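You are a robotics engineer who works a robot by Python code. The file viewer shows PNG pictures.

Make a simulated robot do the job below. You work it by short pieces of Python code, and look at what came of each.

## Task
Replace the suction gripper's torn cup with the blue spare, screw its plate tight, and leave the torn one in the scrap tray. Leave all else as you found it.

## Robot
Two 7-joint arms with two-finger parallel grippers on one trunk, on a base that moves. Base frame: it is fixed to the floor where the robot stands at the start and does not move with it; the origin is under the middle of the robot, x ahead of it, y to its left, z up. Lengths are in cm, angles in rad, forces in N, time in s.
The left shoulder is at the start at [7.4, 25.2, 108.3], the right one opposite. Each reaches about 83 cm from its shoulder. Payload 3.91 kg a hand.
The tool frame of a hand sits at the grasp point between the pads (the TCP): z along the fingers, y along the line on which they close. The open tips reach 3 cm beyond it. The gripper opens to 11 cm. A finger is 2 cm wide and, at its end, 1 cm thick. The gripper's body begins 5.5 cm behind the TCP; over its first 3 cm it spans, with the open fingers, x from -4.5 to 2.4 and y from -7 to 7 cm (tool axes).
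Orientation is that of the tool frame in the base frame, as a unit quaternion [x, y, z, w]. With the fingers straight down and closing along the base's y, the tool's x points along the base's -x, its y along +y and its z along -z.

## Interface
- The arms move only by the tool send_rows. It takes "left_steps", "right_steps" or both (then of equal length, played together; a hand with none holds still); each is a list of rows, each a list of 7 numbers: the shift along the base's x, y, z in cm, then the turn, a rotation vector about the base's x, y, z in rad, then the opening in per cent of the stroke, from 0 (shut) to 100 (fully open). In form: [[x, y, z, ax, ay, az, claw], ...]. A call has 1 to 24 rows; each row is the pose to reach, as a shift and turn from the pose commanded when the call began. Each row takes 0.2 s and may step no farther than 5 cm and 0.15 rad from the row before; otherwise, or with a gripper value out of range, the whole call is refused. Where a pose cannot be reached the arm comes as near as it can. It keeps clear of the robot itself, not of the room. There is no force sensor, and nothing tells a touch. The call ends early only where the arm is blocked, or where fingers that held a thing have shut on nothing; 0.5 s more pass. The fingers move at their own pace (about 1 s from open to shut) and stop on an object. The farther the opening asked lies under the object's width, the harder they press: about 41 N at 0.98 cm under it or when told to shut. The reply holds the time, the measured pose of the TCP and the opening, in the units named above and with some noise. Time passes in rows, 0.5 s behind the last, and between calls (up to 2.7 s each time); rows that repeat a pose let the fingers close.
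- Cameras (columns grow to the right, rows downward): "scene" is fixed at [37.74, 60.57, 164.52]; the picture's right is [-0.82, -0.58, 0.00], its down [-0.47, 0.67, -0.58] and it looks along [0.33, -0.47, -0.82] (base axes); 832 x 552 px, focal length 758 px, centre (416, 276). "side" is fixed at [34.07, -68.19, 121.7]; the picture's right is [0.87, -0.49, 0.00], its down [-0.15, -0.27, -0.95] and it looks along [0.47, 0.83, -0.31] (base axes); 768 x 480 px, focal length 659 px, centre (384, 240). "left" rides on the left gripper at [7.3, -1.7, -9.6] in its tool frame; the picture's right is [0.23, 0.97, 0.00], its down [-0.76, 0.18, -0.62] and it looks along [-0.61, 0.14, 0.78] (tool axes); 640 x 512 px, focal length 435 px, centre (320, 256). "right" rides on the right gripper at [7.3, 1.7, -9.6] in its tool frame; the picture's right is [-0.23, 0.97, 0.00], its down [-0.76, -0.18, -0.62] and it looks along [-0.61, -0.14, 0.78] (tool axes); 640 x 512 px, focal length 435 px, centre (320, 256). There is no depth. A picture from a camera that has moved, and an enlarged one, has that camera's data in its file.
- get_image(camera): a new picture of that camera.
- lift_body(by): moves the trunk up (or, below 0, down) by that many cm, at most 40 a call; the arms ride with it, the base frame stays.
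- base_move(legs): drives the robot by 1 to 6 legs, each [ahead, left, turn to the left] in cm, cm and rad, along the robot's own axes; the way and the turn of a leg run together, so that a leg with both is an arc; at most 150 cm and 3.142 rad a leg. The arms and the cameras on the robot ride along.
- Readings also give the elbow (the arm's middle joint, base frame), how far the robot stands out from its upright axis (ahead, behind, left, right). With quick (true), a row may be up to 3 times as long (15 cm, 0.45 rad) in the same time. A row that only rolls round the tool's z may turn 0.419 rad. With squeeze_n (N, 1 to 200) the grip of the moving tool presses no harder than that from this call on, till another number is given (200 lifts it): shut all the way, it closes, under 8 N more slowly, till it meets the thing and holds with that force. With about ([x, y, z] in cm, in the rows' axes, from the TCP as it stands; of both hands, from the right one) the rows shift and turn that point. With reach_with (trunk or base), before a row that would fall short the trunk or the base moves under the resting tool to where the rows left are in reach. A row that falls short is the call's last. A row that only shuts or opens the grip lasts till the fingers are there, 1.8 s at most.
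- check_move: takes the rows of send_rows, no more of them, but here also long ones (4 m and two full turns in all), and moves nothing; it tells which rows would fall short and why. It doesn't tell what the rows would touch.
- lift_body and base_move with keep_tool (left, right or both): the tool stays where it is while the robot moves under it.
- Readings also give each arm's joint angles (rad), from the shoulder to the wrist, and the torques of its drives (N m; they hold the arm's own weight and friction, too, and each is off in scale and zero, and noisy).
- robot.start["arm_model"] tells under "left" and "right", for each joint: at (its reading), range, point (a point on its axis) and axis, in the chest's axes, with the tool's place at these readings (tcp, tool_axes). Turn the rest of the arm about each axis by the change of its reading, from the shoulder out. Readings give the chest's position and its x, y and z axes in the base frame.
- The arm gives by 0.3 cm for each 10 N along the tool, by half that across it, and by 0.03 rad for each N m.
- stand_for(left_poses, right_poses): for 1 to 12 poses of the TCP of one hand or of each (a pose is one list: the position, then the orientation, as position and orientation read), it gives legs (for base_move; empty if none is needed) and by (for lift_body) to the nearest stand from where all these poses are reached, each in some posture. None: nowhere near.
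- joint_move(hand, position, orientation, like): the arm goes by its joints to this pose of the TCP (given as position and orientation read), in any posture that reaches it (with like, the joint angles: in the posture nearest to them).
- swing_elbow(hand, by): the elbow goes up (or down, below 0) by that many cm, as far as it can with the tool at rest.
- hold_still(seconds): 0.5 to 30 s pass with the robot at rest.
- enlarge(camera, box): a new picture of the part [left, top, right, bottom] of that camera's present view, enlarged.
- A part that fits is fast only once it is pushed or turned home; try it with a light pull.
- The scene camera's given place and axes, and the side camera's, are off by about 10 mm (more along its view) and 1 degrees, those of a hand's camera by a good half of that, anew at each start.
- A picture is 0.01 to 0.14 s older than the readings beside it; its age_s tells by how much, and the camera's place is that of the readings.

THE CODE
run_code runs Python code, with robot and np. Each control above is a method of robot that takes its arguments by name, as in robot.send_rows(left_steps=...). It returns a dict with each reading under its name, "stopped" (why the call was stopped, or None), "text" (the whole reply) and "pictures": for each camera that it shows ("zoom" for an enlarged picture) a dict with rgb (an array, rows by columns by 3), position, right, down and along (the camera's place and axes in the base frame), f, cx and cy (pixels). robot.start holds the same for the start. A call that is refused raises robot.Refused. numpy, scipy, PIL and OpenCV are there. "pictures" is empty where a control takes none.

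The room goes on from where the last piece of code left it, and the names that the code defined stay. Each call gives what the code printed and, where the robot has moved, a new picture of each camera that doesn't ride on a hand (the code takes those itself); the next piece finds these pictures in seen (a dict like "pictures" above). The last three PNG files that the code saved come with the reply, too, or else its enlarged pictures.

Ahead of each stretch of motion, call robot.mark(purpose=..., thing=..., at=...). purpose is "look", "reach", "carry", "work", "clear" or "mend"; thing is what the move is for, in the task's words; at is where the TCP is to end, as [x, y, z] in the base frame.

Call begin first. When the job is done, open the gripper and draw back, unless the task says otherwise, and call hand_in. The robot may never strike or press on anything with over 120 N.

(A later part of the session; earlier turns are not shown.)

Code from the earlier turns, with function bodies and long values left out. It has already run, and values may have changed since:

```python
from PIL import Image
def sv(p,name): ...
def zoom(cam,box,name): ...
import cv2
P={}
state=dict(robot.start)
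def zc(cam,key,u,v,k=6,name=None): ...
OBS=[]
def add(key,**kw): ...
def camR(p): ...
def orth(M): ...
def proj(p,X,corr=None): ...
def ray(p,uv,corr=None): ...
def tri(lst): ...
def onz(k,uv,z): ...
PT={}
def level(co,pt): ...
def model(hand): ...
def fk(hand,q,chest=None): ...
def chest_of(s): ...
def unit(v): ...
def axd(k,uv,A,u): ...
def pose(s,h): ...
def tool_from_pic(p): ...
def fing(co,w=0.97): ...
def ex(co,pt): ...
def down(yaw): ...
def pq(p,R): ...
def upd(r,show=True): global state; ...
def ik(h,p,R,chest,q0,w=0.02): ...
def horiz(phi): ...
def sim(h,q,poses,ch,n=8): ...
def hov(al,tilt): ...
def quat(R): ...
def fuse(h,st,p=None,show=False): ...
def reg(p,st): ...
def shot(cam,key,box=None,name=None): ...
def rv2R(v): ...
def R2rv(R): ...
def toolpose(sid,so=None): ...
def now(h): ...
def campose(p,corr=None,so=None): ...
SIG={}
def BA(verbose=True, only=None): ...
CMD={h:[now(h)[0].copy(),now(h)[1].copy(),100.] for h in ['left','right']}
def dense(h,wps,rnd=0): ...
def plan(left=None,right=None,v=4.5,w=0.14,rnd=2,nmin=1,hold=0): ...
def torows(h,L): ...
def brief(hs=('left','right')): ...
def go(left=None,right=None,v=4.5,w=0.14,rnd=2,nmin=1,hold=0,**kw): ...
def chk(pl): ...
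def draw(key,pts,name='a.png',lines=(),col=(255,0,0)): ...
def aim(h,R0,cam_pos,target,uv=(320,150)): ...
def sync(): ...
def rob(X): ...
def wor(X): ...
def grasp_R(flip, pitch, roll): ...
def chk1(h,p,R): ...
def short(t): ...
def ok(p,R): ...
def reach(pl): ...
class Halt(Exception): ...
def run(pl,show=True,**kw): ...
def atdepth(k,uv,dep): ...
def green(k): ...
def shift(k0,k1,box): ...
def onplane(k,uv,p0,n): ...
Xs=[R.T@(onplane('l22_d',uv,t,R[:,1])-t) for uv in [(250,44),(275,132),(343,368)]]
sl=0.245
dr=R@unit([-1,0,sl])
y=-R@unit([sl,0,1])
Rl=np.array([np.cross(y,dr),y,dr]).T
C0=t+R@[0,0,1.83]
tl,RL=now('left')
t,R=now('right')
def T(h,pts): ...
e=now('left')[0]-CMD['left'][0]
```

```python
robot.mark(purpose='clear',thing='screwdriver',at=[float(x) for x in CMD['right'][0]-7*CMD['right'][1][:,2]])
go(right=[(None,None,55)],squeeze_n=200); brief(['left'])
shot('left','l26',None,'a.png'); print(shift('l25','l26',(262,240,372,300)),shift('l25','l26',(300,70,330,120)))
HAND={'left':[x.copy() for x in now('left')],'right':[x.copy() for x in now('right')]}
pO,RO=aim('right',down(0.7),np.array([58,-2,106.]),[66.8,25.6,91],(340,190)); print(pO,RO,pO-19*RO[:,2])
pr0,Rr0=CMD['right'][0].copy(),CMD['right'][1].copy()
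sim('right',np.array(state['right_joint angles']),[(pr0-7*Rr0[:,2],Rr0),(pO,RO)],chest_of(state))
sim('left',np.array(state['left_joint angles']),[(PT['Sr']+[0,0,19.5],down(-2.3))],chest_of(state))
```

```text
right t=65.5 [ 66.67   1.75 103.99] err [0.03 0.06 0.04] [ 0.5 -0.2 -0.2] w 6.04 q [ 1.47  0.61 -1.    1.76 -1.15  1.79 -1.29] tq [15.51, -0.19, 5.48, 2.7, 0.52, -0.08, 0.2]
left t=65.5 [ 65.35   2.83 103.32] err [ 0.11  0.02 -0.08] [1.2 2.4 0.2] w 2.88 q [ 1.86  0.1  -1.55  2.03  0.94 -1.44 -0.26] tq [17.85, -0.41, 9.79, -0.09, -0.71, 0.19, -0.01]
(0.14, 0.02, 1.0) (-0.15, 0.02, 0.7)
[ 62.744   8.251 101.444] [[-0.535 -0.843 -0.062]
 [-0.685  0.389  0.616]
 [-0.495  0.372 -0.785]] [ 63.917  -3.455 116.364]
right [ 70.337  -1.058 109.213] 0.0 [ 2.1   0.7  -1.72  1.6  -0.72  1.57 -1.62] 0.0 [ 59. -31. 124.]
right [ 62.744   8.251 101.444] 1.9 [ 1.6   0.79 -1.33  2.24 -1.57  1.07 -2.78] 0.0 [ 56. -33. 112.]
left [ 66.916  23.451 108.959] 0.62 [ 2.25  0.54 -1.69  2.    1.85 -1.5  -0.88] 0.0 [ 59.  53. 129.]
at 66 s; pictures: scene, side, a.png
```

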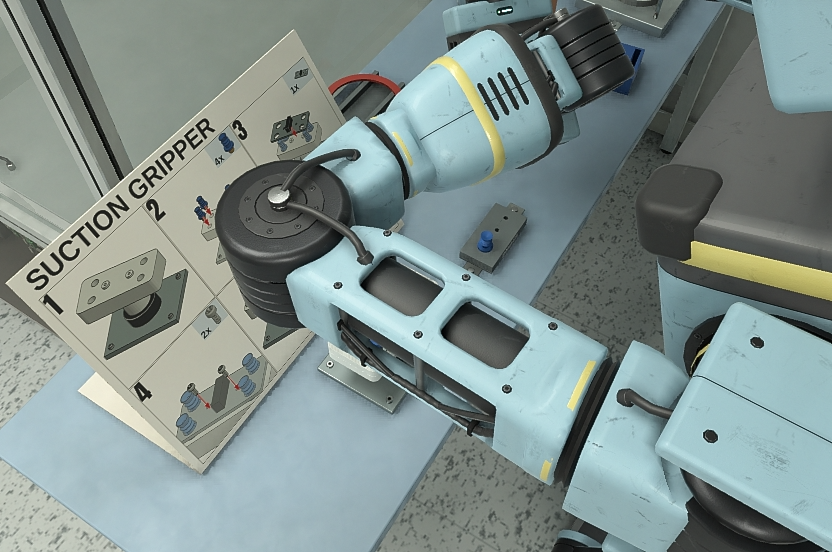

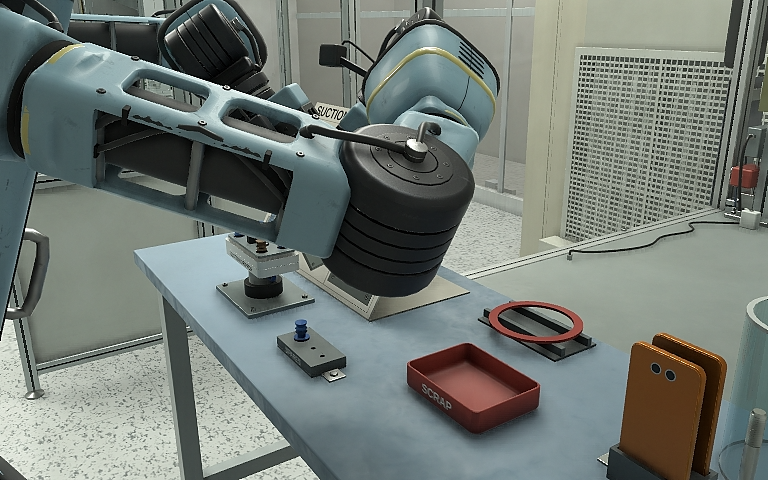

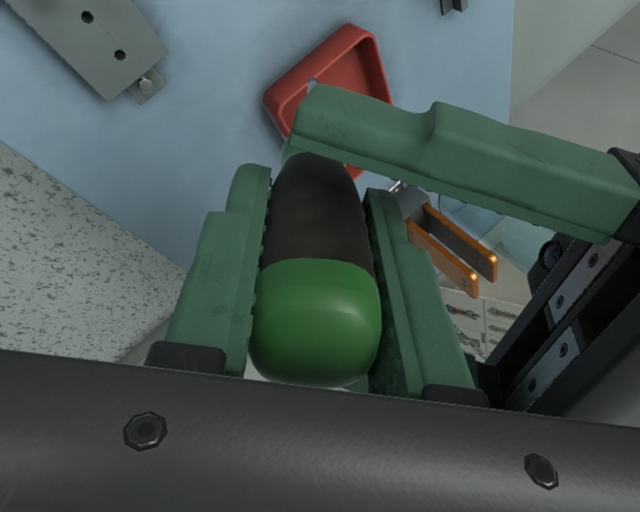

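```python
pO,RO=aim('right',down(0.65),np.array([58,-3,105.]),[66.8,25.6,90],(335,195))
pr1=pr0+7*CMD['left'][1][:,1]
a=plan(right=[(pr1,Rr0,55)])
sav=[x for x in CMD['right']]; CMD['right']=[pr1,Rr0,55]
b=plan(right=[(pr1+[0,-3,0],rv2R(R2rv(RO@Rr0.T)*0.3)@Rr0,55),(pO,RO,50)],left=[(PT['Sr']+[0,0,20.7],down(-3.9),0)])
CMD['right']=sav
pl_={'right':a['right'][:-1]+b['right'],'left':[tuple(CMD['left'])]*(len(a['right'])-1)+b['left']}
for x,y in zip(pl_['left'],pl_['right']): print((x[0]+17*x[1][:,2]).round(1),x[0].round(1),(y[0]+3*y[1][:,2]).round(1))
chk(pl_)
```

```text
[73.  -3.  89.5] [ 65.2   2.8 103.4] [ 66.2   2.  102.7]
[73.  -3.  89.5] [ 65.2   2.8 103.4] [ 68.5   0.3 104.7]
[72.8 -2.6 89.5] [ 65.3   3.4 103.6] [ 69.7  -0.8 105.7]
[72.3 -1.5 89.7] [ 65.4   4.5 104. ] [ 69.8  -1.4 105.6]
[71.7 -0.1 89.8] [ 65.5   6.  104.4] [ 69.9  -2.1 105.6]
[71.   1.3 90. ] [ 65.6   7.4 104.9] [ 70.   -2.8 105.5]
[70.4  2.9 90.1] [ 65.7   8.8 105.4] [ 70.   -3.3 105.4]
[69.8  4.6 90.3] [ 65.8  10.3 105.8] [ 69.4  -2.5 104.8]
[69.2  6.4 90.5] [ 66.   11.7 106.3] [ 68.7  -1.2 104. ]
[68.7  8.2 90.7] [ 66.1  13.1 106.8] [ 67.9   0.  103.3]
[68.2 10.2 91. ] [ 66.2  14.6 107.2] [ 67.2   1.3 102.5]
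[67.8 12.2 91.2] [ 66.3  16.  107.7] [ 66.4   2.6 101.8]
[67.5 14.2 91.5] [ 66.4  17.4 108.2] [ 65.6   3.9 101.1]
[67.2 16.4 91.9] [ 66.5  18.9 108.7] [ 64.8   5.1 100.4]
[67.  18.6 92.2] [ 66.7  20.3 109.1] [64.   6.4 99.7]
[66.9 20.8 92.6] [ 66.8  21.7 109.6] [63.2  7.7 99. ]
[66.9 22.6 93. ] [ 66.9  22.9 110. ] [62.6  8.8 98.5]
[66.9 23.5 93.2] [ 66.9  23.5 110.2] [62.2  9.3 98.2]
18 every row is in reach
at 66 s; pictures: scene, side
```

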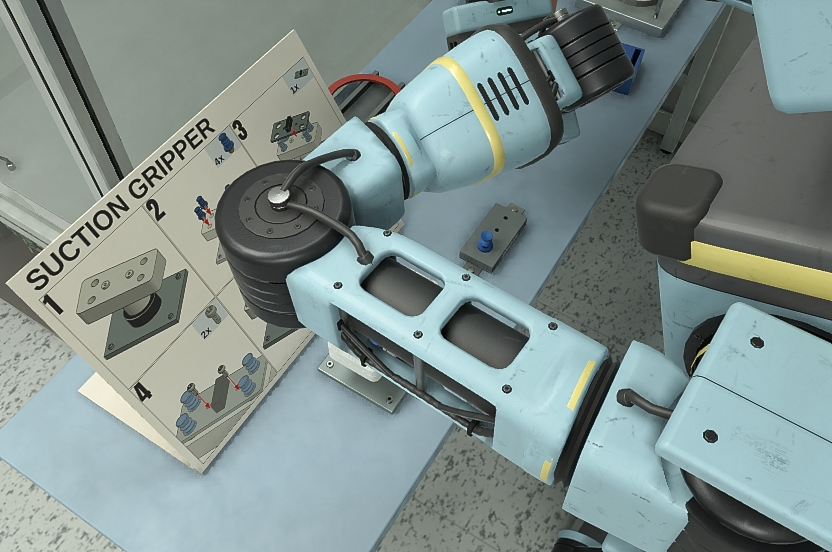

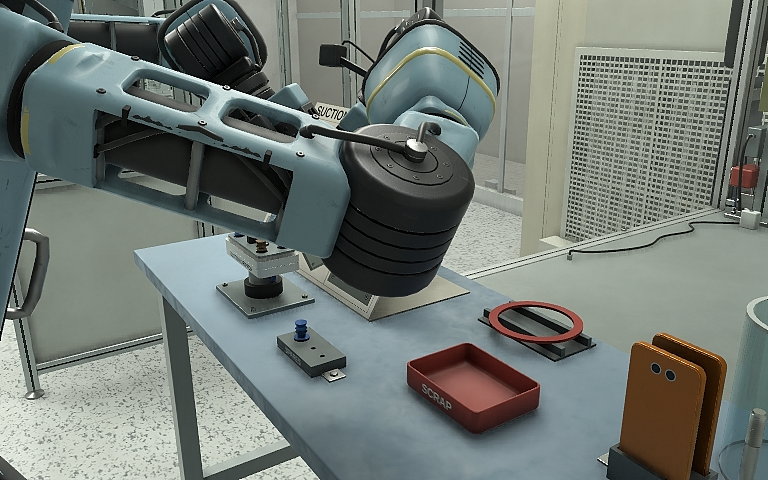

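```python
n=len(pl_['left']); pl_['left']=[(x[0]+[0,0,max(0,min(1,(i-2)/8))],x[1],x[2]) for i,x in enumerate(pl_['left'])]
robot.mark(purpose='carry',thing='screwdriver',at=[float(x) for x in pl_['left'][-1][0]])
run(pl_)
shot('left','l27',None,'a.png');shot('right','r27',None,'b.png');zc('left','l27_t',313,90,6,'c.png');
```

```text
right t=69.6 [ 62.46   7.41 100.47] err [-0.05  0.02 -0.04] [-2.  -3.3 -1.3] w 5.47 q [ 1.31  0.75 -1.03  2.23 -1.61  1.26 -2.84] tq [12.12, 0.53, 5.14, 3.07, 0.19, -0.43, 0.26]
left t=69.6 [ 66.98  23.41 111.09] err [ 0.06 -0.04 -0.07] [-0.7  5.4 -0.5] w 2.88 q [ 2.09  0.53 -1.45  1.97  1.8  -1.7  -2.45] tq [19.26, 0.18, 9.11, -1.67, -0.03, 0.07, -0.01]
at 70 s; pictures: scene, side, a.png, b.png, c.png
```

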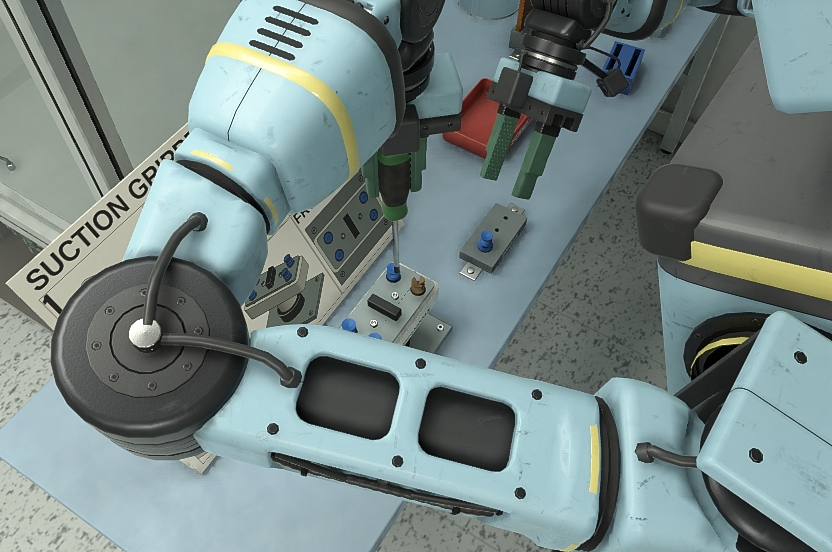

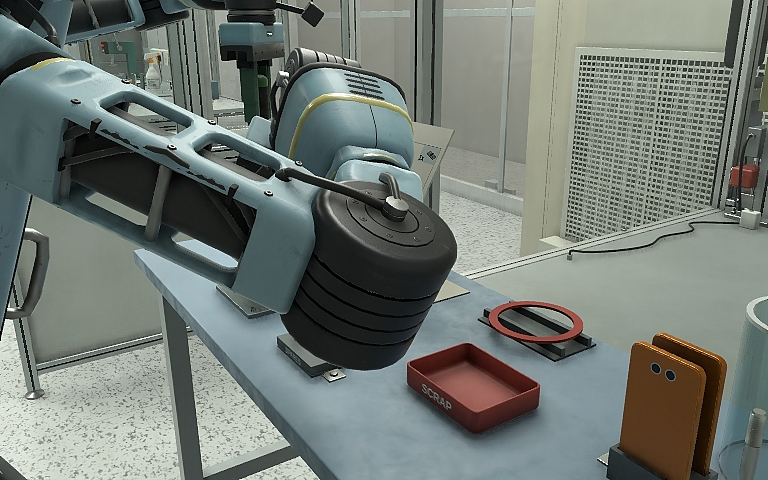

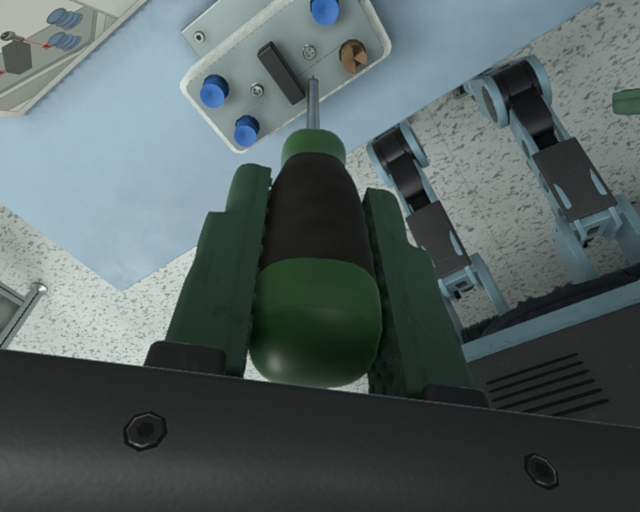

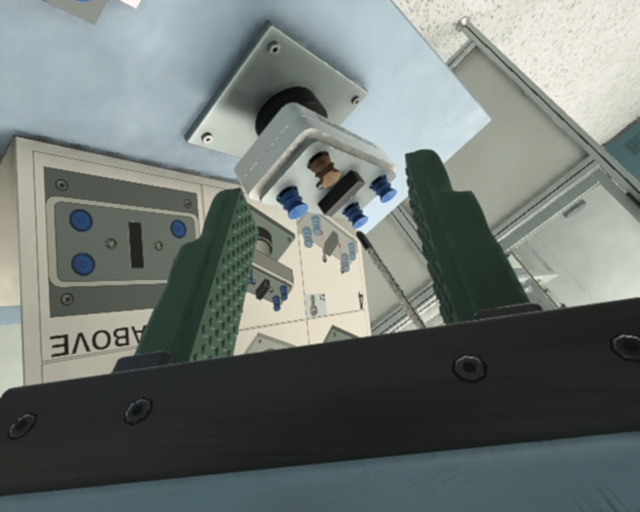

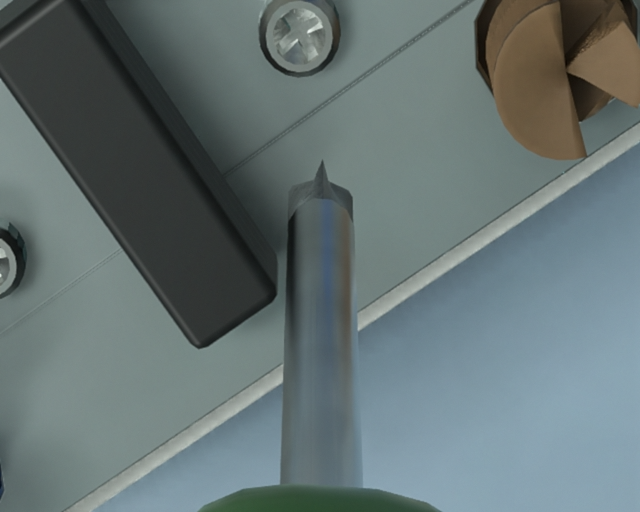

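```python
zc('right','r27_t',345,208,5,'a.png');zc('scene','s27',392,295,6,'b.png');zc('left','l27_g',272,75,3.3,'c.png');
```

```text
at 70 s; pictures: a.png, b.png, c.png
```

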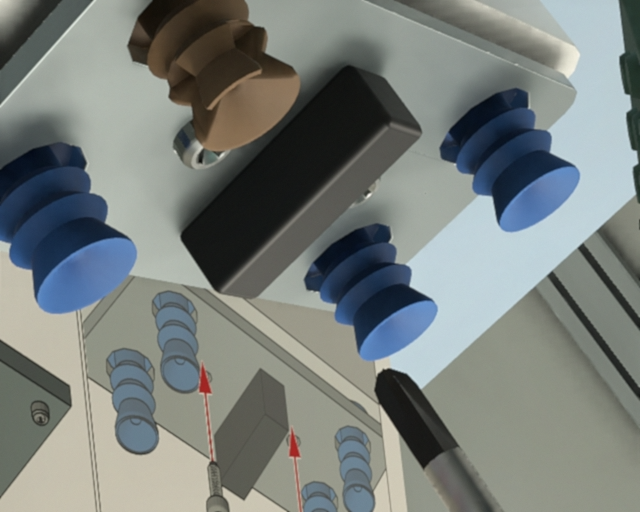

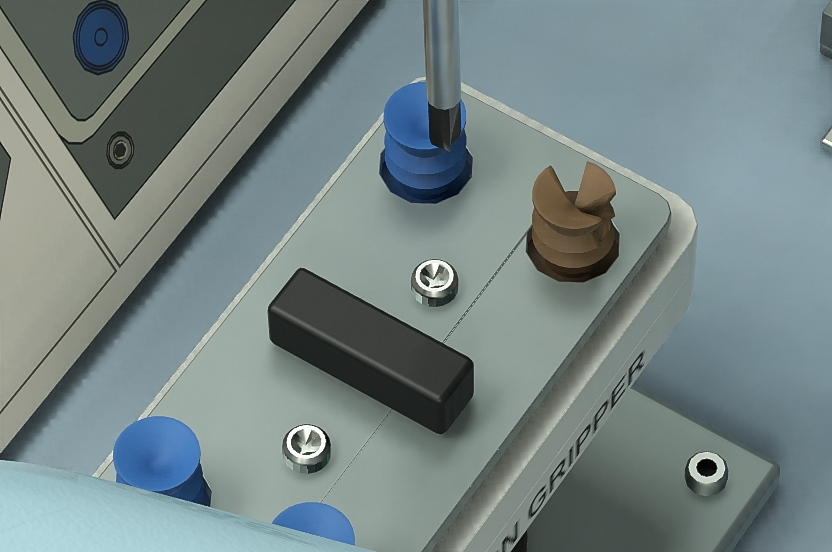

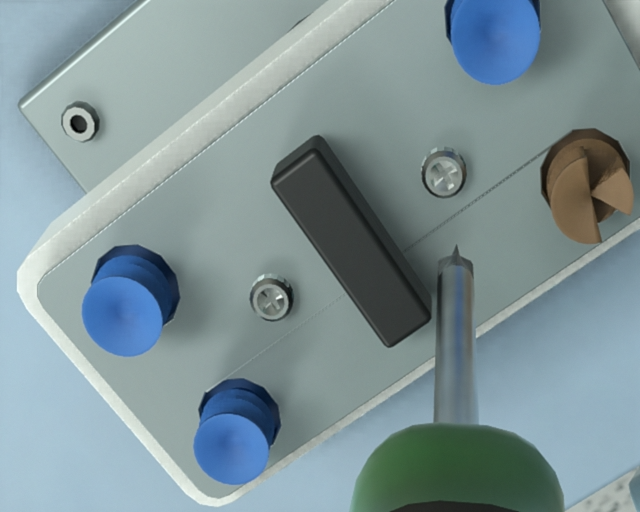

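```python
zc('right','r27_g',290,125,2.5,'a.png');zc('right','r27_t6',365,245,6);zc('left','l27_s',312,66,6)
def crop(k,u,v,r=80,name='b.png',f=4):
    im=P[k]['rgb']; u=int(u);v=int(v); im=cv2.copyMakeBorder(im,r,r,r,r,cv2.BORDER_CONSTANT)
    c=cv2.resize(im[v:v+2*r,u:u+2*r],None,fx=f,fy=f,interpolation=cv2.INTER_CUBIC)
    if name: Image.fromarray(c).save(name)
    return c
crop('r27_t6',310,220,80,'b.png');crop('l27_s',320,256,140,'c.png',3);
```

```text
at 70 s; pictures: a.png, b.png, c.png
```

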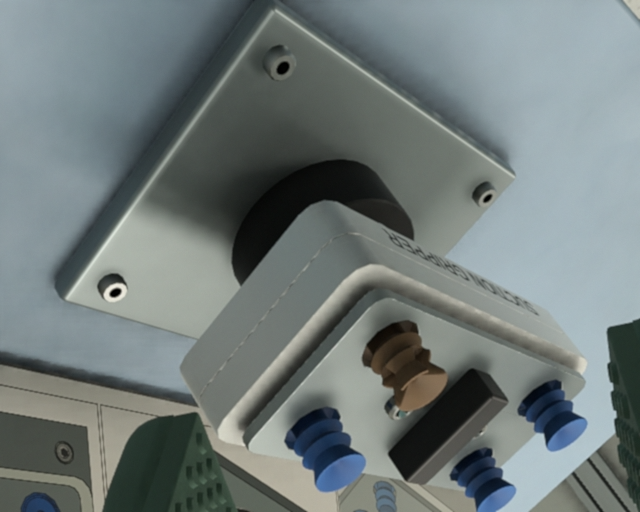

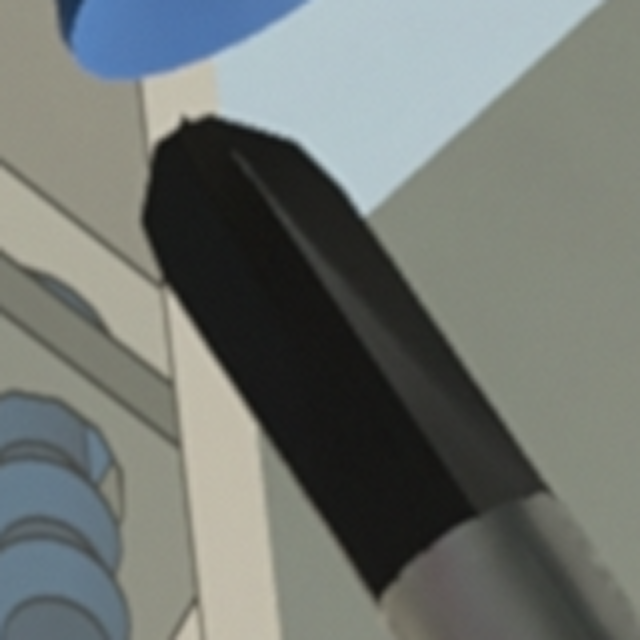

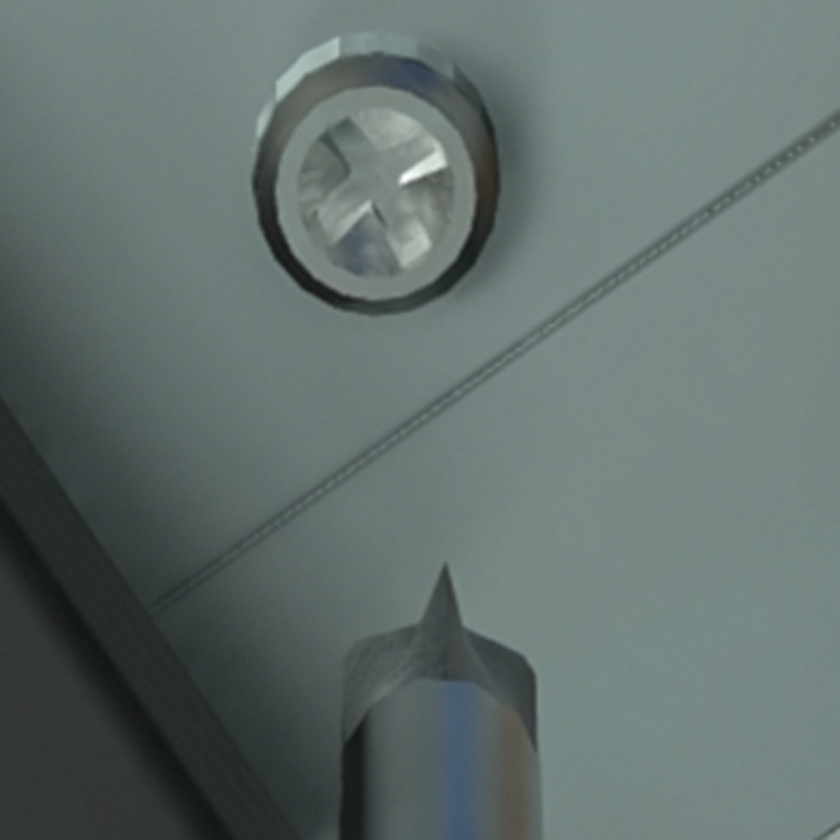

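```python
OBS[:]=[o for o in OBS if not (o[0]=='d_g' and o[1]=='Sr')]
add('r27_t',Cfr=(86.5,276),Cfl=(398,330),Cnl=(539.5,198.5))
add('r27_g',Bnr=(283,67),Bnl=(486,198),Bfr=(115,292.5))
add('r27_t6',L_tip=(276,172.8),L_blk=(345.8,276.1))
add('s27',L_tip=(445,148.5),L_blk=(444.5,98),Sr=(435,276),Sl=(305.5,441.5))
add('l27_g',Bfl=(78,124),Cfl=(122,316),Cnl=(231,449),Sl=(271,298.5),Sr=(444,175),Cfr=(495,38))
add('l27_s',Sr=(180+376.5/3,116+192.5/3),L_blk=(326.7,374))
PT['L_tip']=np.array([0,0,17.]);PT['L_blk']=np.array([0,0,15.4]); SIG['L_tip']=0.02;SIG['L_blk']=0.02
BA()
def cr(k,u,v,r,f): return lambda x,y:(u-r+x/f,v-r+y/f)
c=cr('l27_s',320,256,140,3)
def ang(k,a,b,z):
    d=onz(k,b,z)-onz(k,a,z); return (np.arctan2(d[1],d[0])+np.pi/4)%(np.pi/2)-np.pi/4
print('screw',ang('l27_s',c(312,228),c(440,158),89.4),ang('l27_s',c(340,122),c(416,260),89.4),ang('l2_s',(365,63),(359,111),89.4),ang('l2_s',(338,78),(386,87),89.4))
print('bit',ang('l27_s',c(345,652),c(537,670),94.3))
```

```text
scene [-0.014  0.006 -0.011 -0.663  1.437  1.408] [0.002 0.002 0.002 0.173 0.161 0.174]
side [-0.003  0.005  0.009  0.836 -0.077  1.241] [0.002 0.002 0.002 0.18  0.227 0.271]
left [-0.003  0.012  0.01   0.024 -0.364  0.58 ] [0.001 0.001 0.001 0.023 0.022 0.026]
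right [-0.    -0.006 -0.007 -0.137  0.095 -0.464] [0.002 0.002 0.001 0.033 0.029 0.028]
('left', 9.7) [-0.1 -0.1 -0.1] [0.01 0.05 0.01]
('left', 69.6) [-0.1 -0.   0.2] [-0.01 -0.04  0.05]
('right', 0.0) [ 0.1 -0.2  0.2] [0.07 0.11 0.08]
('right', 1.9) [-0.1  0.2  0.1] [-0.08 -0.03 -0.09]
('right', 12.8) [ 0.1  0.1 -0. ] [-0.02  0.03 -0.02]
('right', 69.6) [-0.  -0.  -0.2] [ 0.01 -0.05 -0.02]
Bfl [70.745 31.744 81.208] [0.04 0.04 0.08]
Bfr [71.393 20.245 81.207] [0.05 0.06 0.08]
Bnl [62.186 31.25  81.208] [0.03 0.04 0.08]
Bnr [62.834 19.719 81.208] [0.03 0.03 0.08]
Cfl [68.22  30.294 90.865] [0.03 0.04 0.06]
Cfr [68.719 21.363 90.869] [0.03 0.03 0.06]
Cnl [64.837 30.099 90.866] [0.03 0.04 0.06]
Dblk [65.295 -9.501 80.753] [0.05 0.07 0.1 ]
Dhole [ 65.839 -26.886  83.118] [0.06 0.09 0.11]
Dtip [65.263 -7.892 80.548] [0.05 0.06 0.1 ]
H1 [65.119  2.894 81.568] [0.04 0.05 0.08]
H2 [65.255  0.4   81.568] [0.04 0.05 0.08]
Kfl [67.254  8.795 81.564] [0.04 0.04 0.08]
Kfr [67.811 -1.141 81.561] [0.04 0.05 0.08]
Knl [62.32   8.502 81.565] [0.03 0.04 0.08]
Knr [62.868 -1.402 81.566] [0.04 0.05 0.08]
L_blk [-0.228  0.084 15.566] [0.03 0.02 0.06]
L_tip [-0.264  0.062 17.1  ] [0.04 0.03 0.07]
SP [64.918  6.165 83.981] [0.03 0.04 0.08]
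Sl [66.687 27.896 89.532] [0.03 0.03 0.06]
Sr [66.91 23.53 89.54] [0.03 0.03 0.06]
Tl [64.7    9.867 80.552] [0.04 0.05 0.09]
Tr [65.407 -2.515 80.551] [0.05 0.06 0.09]
rms 0.41 big []
screw -0.06490251226703836 -0.010244041190438757 0.16840080373216626 0.10773974344725168
bit -0.6268577162501439
at 70 s; pictures: none, as the robot has not moved
```

```python
Lt=np.array([-0.25,0.07,17.1]); La=unit([-0.2,0.07,17.1]); BIT=0.14
def Ral(): 
    ax=np.cross(La,[0,0,1]); return rv2R(ax)
def tp(tip,yaw,g=0):
    R=down(yaw)@Ral(); return (np.array(tip,float)-R@Lt,R,g)
def tipnow():
    t,R=now('left'); return t+R@Lt
def tipcmd(): return CMD['left'][0]+CMD['left'][1]@Lt
def yaw_of(R,near):
    y=np.arctan2(-R[1,0],-R[0,0]); return near+(y-near+np.pi)%(2*np.pi)-np.pi
def look(tag,X,names=('a.png','b.png','c.png'),cams=('left','scene','right'),k=6):
    out=[]
    for c,n in zip(cams,names):
        p=shot(c,c[0]+tag+'f'); uv=proj(p,X); out.append(zc(c,('d' if c=='side' else c[0])+tag,uv[0],uv[1],k,n))
    return out
def look3(tag,X,name='a.png',cams=('left','scene','right'),r=110,f=2):
    ps=look(tag,X,(None,)*len(cams),cams); ims=[]
    for c,p in zip(cams,ps):
        uv=proj(p,X); rr,ff=(r,f) if c in('left','right') else (r//2,f*2)
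        ims.append(crop(('d' if c=='side' else c[0])+tag,np.clip(uv[0],0,p['rgb'].shape[1]),np.clip(uv[1],0,p['rgb'].shape[0]),rr,None,ff))
    Image.fromarray(np.hstack(ims)).save(name)
S=PT['Sr'].copy(); yaw=-0.04-BIT-np.pi
B=tipnow()-tipcmd(); print(B)
robot.mark(purpose='reach',thing='plate screw',at=[float(x) for x in tp(S-[0,0,0.3],yaw)[0]])
go(left=[tp(S+[0,0,0.35]-B*0.5,yaw)],v=2)
print(tipnow()-S,tipnow()-tipcmd())
look3('28',S+[0,0,0.2])
```

```text
[-0.035 -0.091 -0.015]
left t=71.1 [ 66.98  23.48 106.84] err [ 0.01 -0.09 -0.16] [ 3.8  2.5 -1.1] w 2.88 q [ 2.06  0.54 -1.54  2.01  1.71 -1.62 -1.86] tq [18.95, -0.04, 9.05, -1.03, -0.09, 0.02, -0.03]
[-0.021  0.024  0.2  ] [-0.038 -0.021 -0.157]
at 71 s; pictures: scene, side, a.png
```

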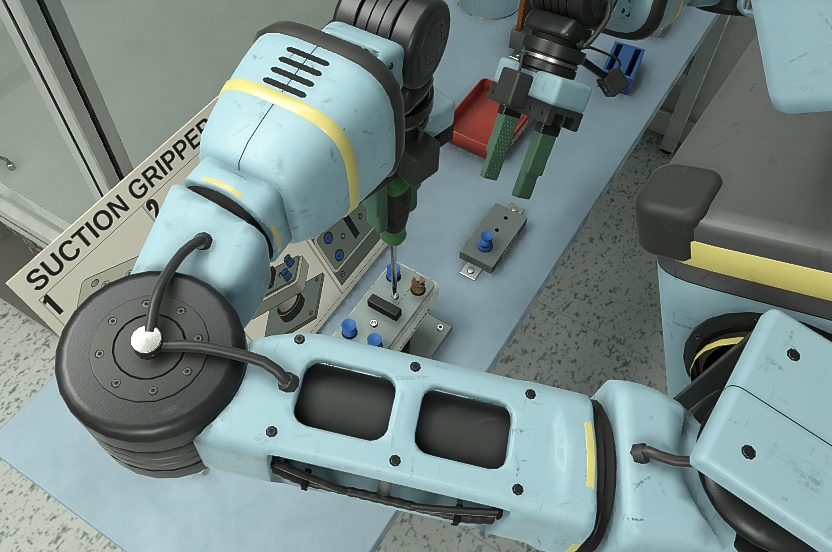

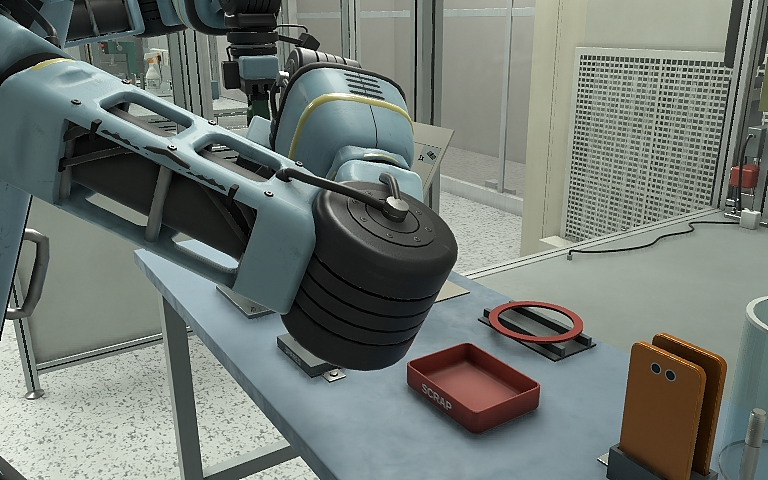

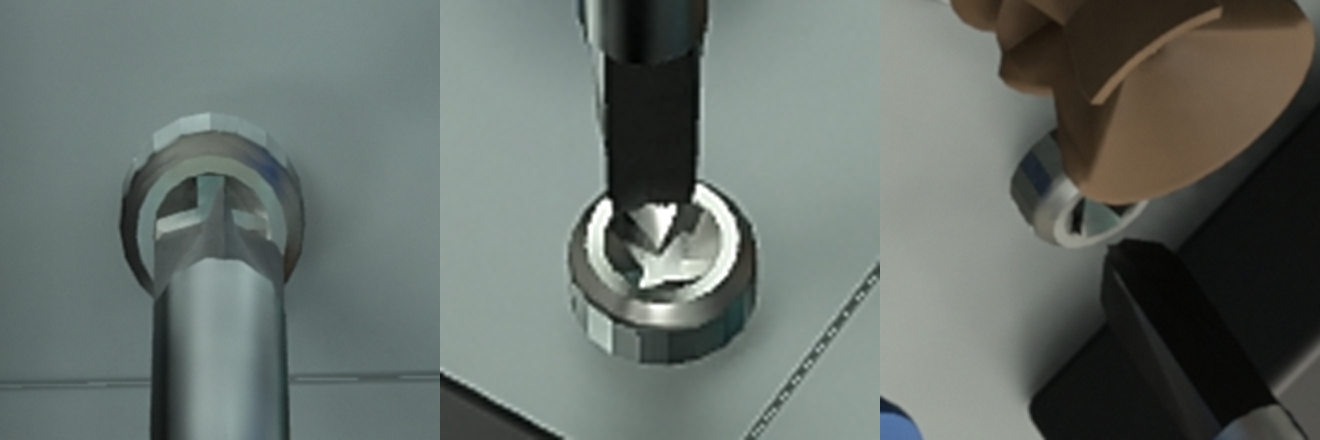

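```python
def wrench(h,tq0,st=None):
    st=st or state; q=np.array(st[h+'_joint angles']); ch=chest_of(st); t,R,_=fk(h,q,ch); J=np.zeros((6,7))
    for i in range(7):
        q2=q.copy();q2[i]+=1e-5; t2,R2,_=fk(h,q2,ch); J[:3,i]=(t2-t)/1e-3; J[3:,i]=R2rv(R2@R.T)/1e-5
    d=np.array(st[h+'_joint torques'])-tq0
    return round(float(J[2,:4]@d[:4]/(J[2,:4]@J[2,:4])),1),round(float(d[6]),2)
tq0=np.array(state['left_joint torques'])
c0=tipcmd()+[-0.06,0.02,-0.72]
robot.mark(purpose='work',thing='plate screw',at=[float(x) for x in tp(c0,yaw)[0]])
go(left=[tp(c0,yaw)],v=0.5)
print(tipnow()-S,tipnow()-tipcmd(),wrench('left',tq0))
look3('29',S+[0,0,0.2])
```

```text
left t=72.1 [ 66.89  23.61 106.53] err [-0.03  0.03  0.25] [-3.6 -1.7 -2.1] w 2.88 q [ 2.05  0.56 -1.54  2.02  1.7  -1.61 -1.86] tq [16.68, 0.7, 7.46, -1.24, 0.15, -0.15, -0.07]
[-0.039  0.029 -0.11 ] [ 0.004 -0.036  0.253] (-5.6, -0.04)
at 72 s; pictures: scene, side, a.png
```

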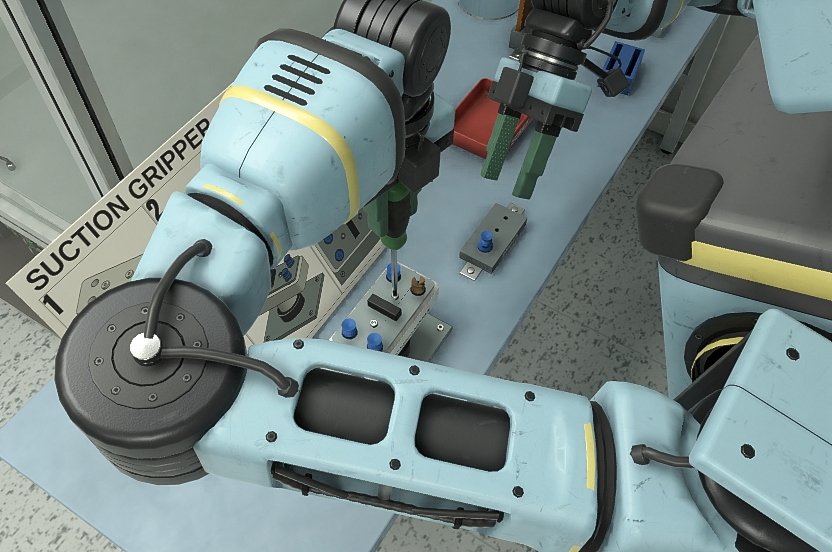

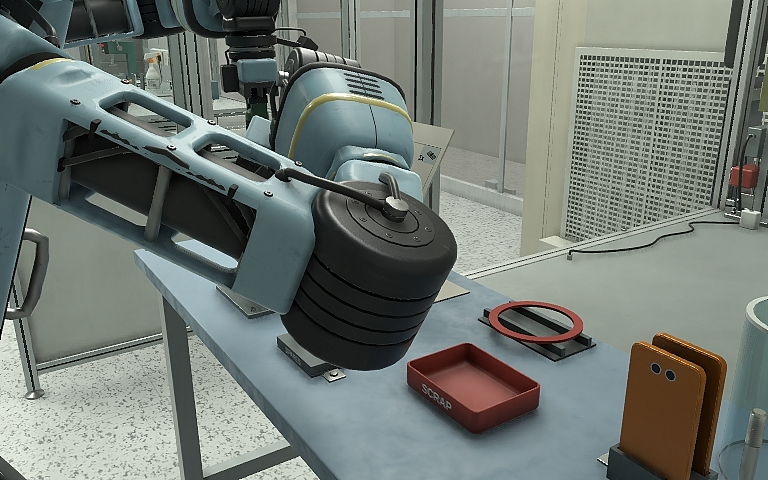

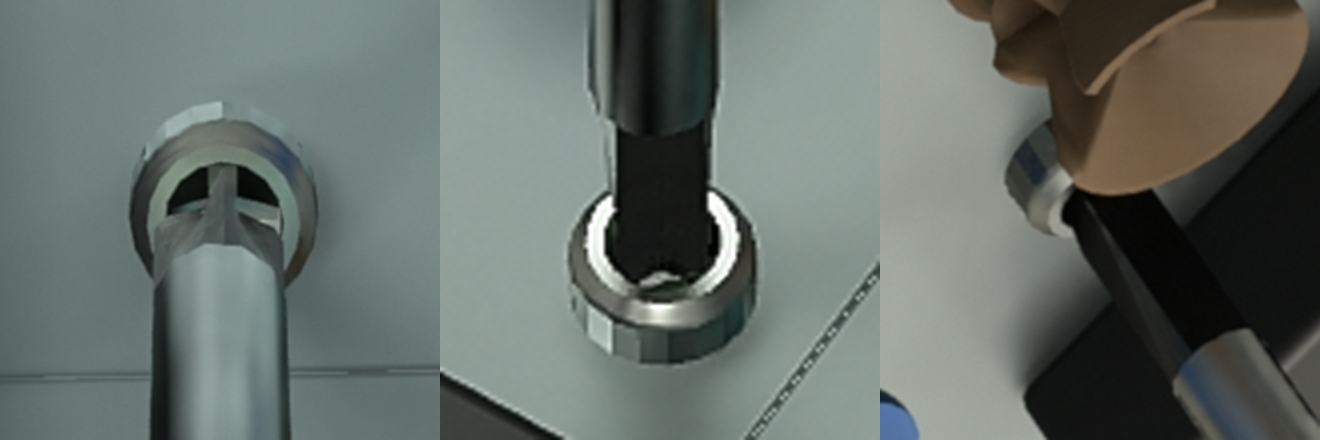

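```python
def turn(c0,c1,y0,y1,step=0.4):
    n=max(1,int(np.ceil(abs(y1-y0)/step))); return [tp(c0+(np.array(c1)-c0)*i/n,y0+(y1-y0)*i/n) for i in range(1,n+1)]
def rep():
    print('tip-S',(tipnow()-S).round(2),'lag',(tipnow()-tipcmd()).round(2),'F,T',wrench('left',tq0))
run({'left':turn(c0,c0,yaw,yaw+0.6,0.149)}); yaw+=0.6
rep(); look3('30',S+[0,0,0.2]); sv(P['l30f'],'b.png')
```

```text
left t=73.4 [ 66.84  23.56 106.33] err [-0.07 -0.05  0.05] [-0.8 -2.6  0.8] w 2.88 q [ 2.07  0.55 -1.57  2.02  1.71 -1.6  -1.26] tq [17.93, 0.28, 7.73, -1.03, 0.04, 0.03, -0.01]
tip-S [-0.07 -0.   -0.31] lag [-0.03 -0.07  0.05] F,T (-3.4, 0.02)
at 73 s; pictures: scene, side, a.png, b.png
```

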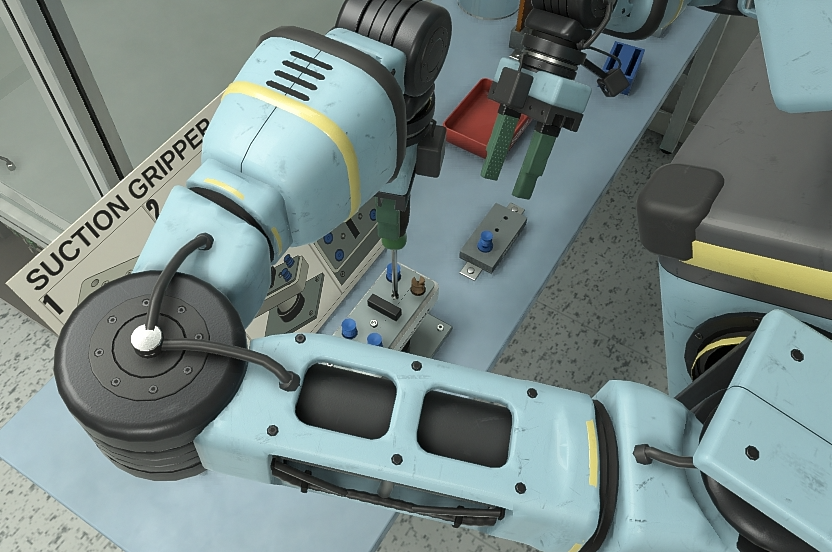

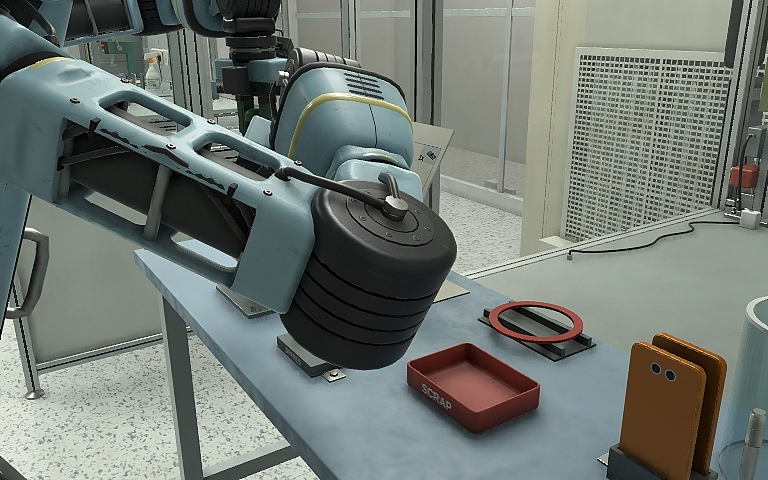

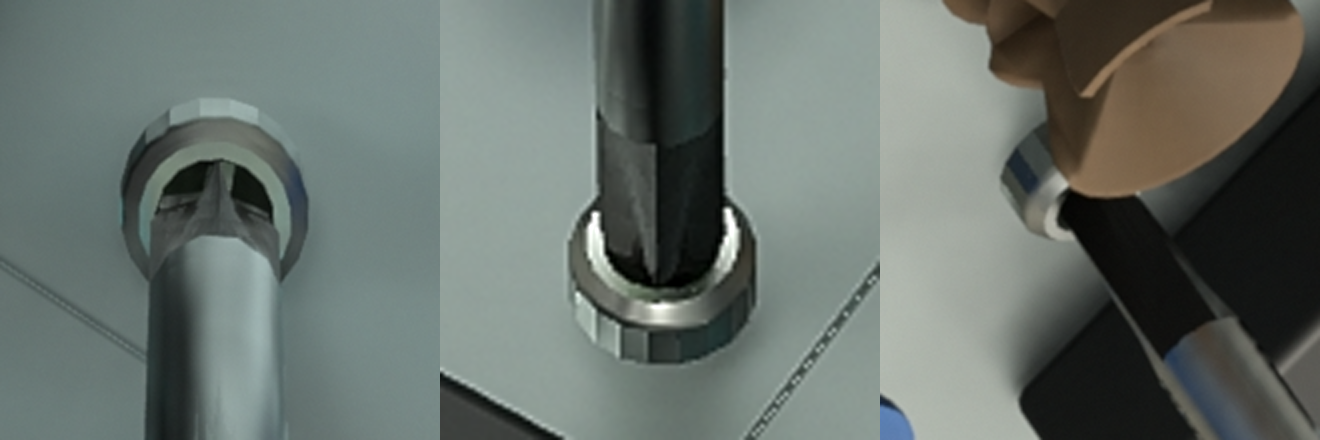

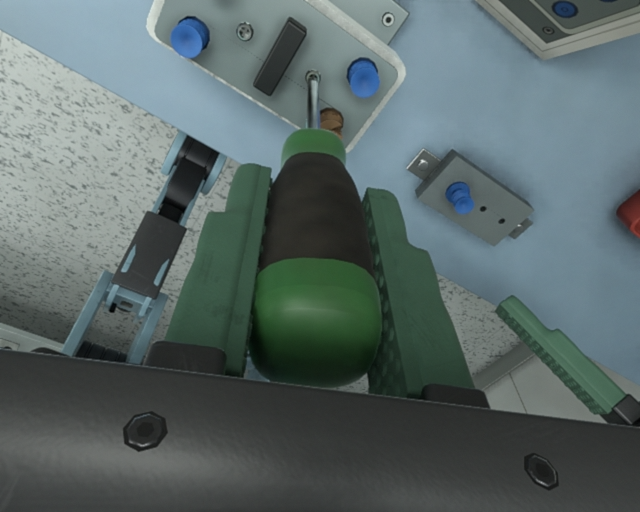

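```python
def spin(L):
    try: return run({'left':L})
    except robot.Refused as e:
        print('refused:',e); return run({'left':L},quick=True)
c1=c0+[0,0,0.03]
spin(turn(c0,c1,yaw,yaw+4.18,0.4)); yaw+=4.18; c0=c1
rep(); look3('31',S+[0,0,0.2]); sv(P['l31f'],'b.png')
```

```text
left t=76.1 [ 66.9   23.62 106.41] err [0.04 0.07 0.11] [-3.2 -1.8  8. ] w 2.88 q [ 2.33  0.53 -1.84  2.02  1.86 -1.36  2.87] tq [17.11, -0.47, 6.92, -2.11, -0.14, 0.04, -0.02]
tip-S [ 0.03  0.08 -0.23] lag [0.07 0.02 0.11] F,T (-5.3, 0.01)
at 76 s; pictures: scene, side, a.png, b.png
```

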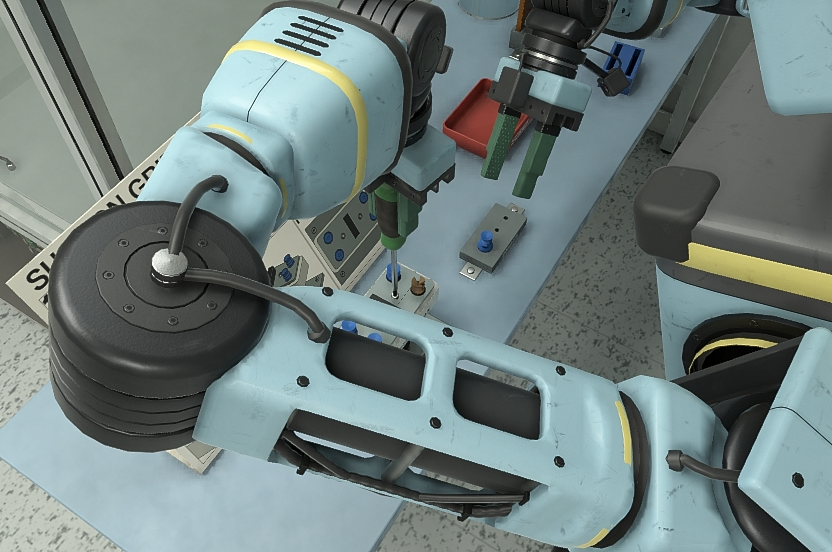

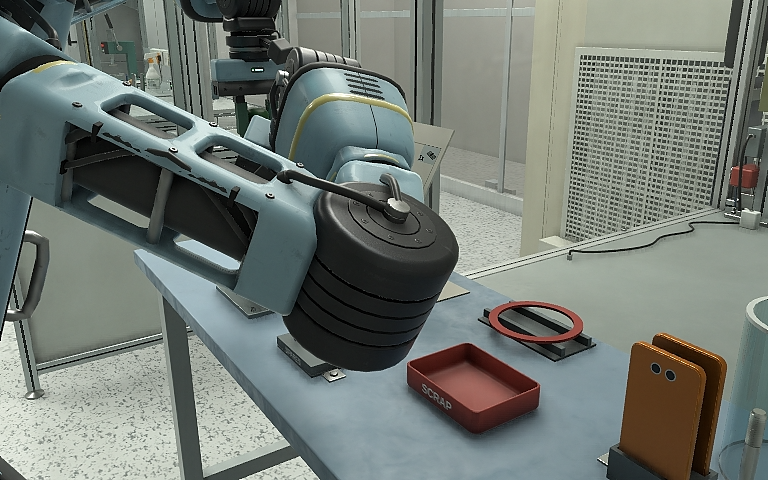

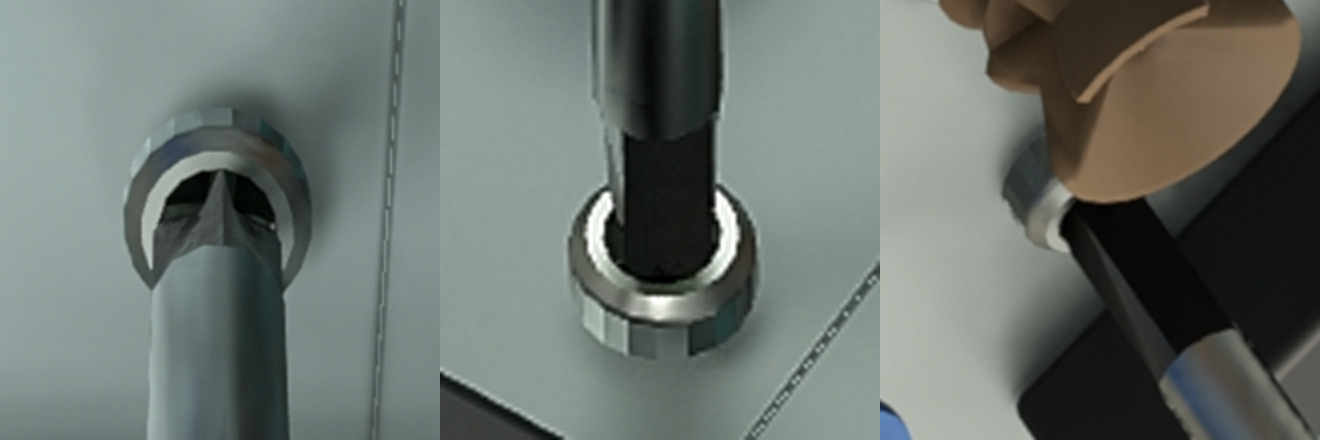

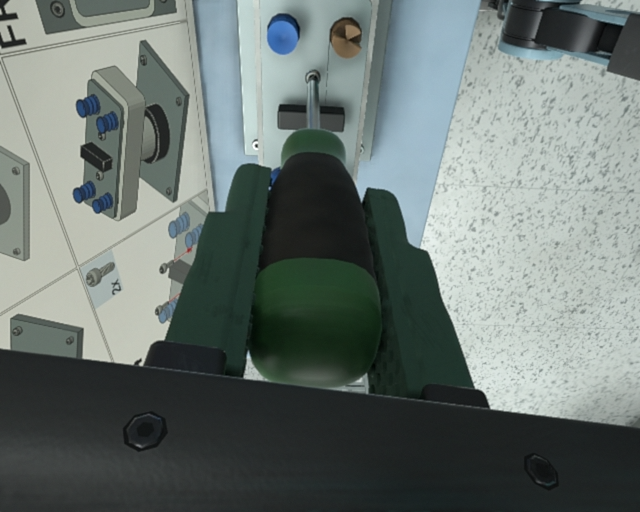

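```python
TURN={'r':4.78,'l':0}
def rewind(c0,yaw,dy,up=0.75):
    cu=c0+[0,0,up]
    L=[tp(c0+[0,0,up*0.7],yaw),tp(cu,yaw)]+turn(cu,cu,yaw,yaw+dy,0.4)
    spin(L); return yaw+dy
yaw=rewind(c0,yaw,-1.5*np.pi-0.04)
rep(); look3('32',S+[0,0,0.2])
```

```text
left t=79.4 [ 66.92  23.64 107.04] err [-0.    0.06 -0.02] [ 2.  -2.6  1.2] w 2.88 q [ 2.05  0.55 -1.52  2.02  1.71 -1.63 -1.83] tq [18.5, 0.27, 8.91, -2.11, 0.11, 0.08, -0.06]
tip-S [0.   0.16 0.4 ] lag [ 0.04  0.09 -0.02] F,T (-0.7, -0.03)
at 79 s; pictures: scene, side, a.png
```

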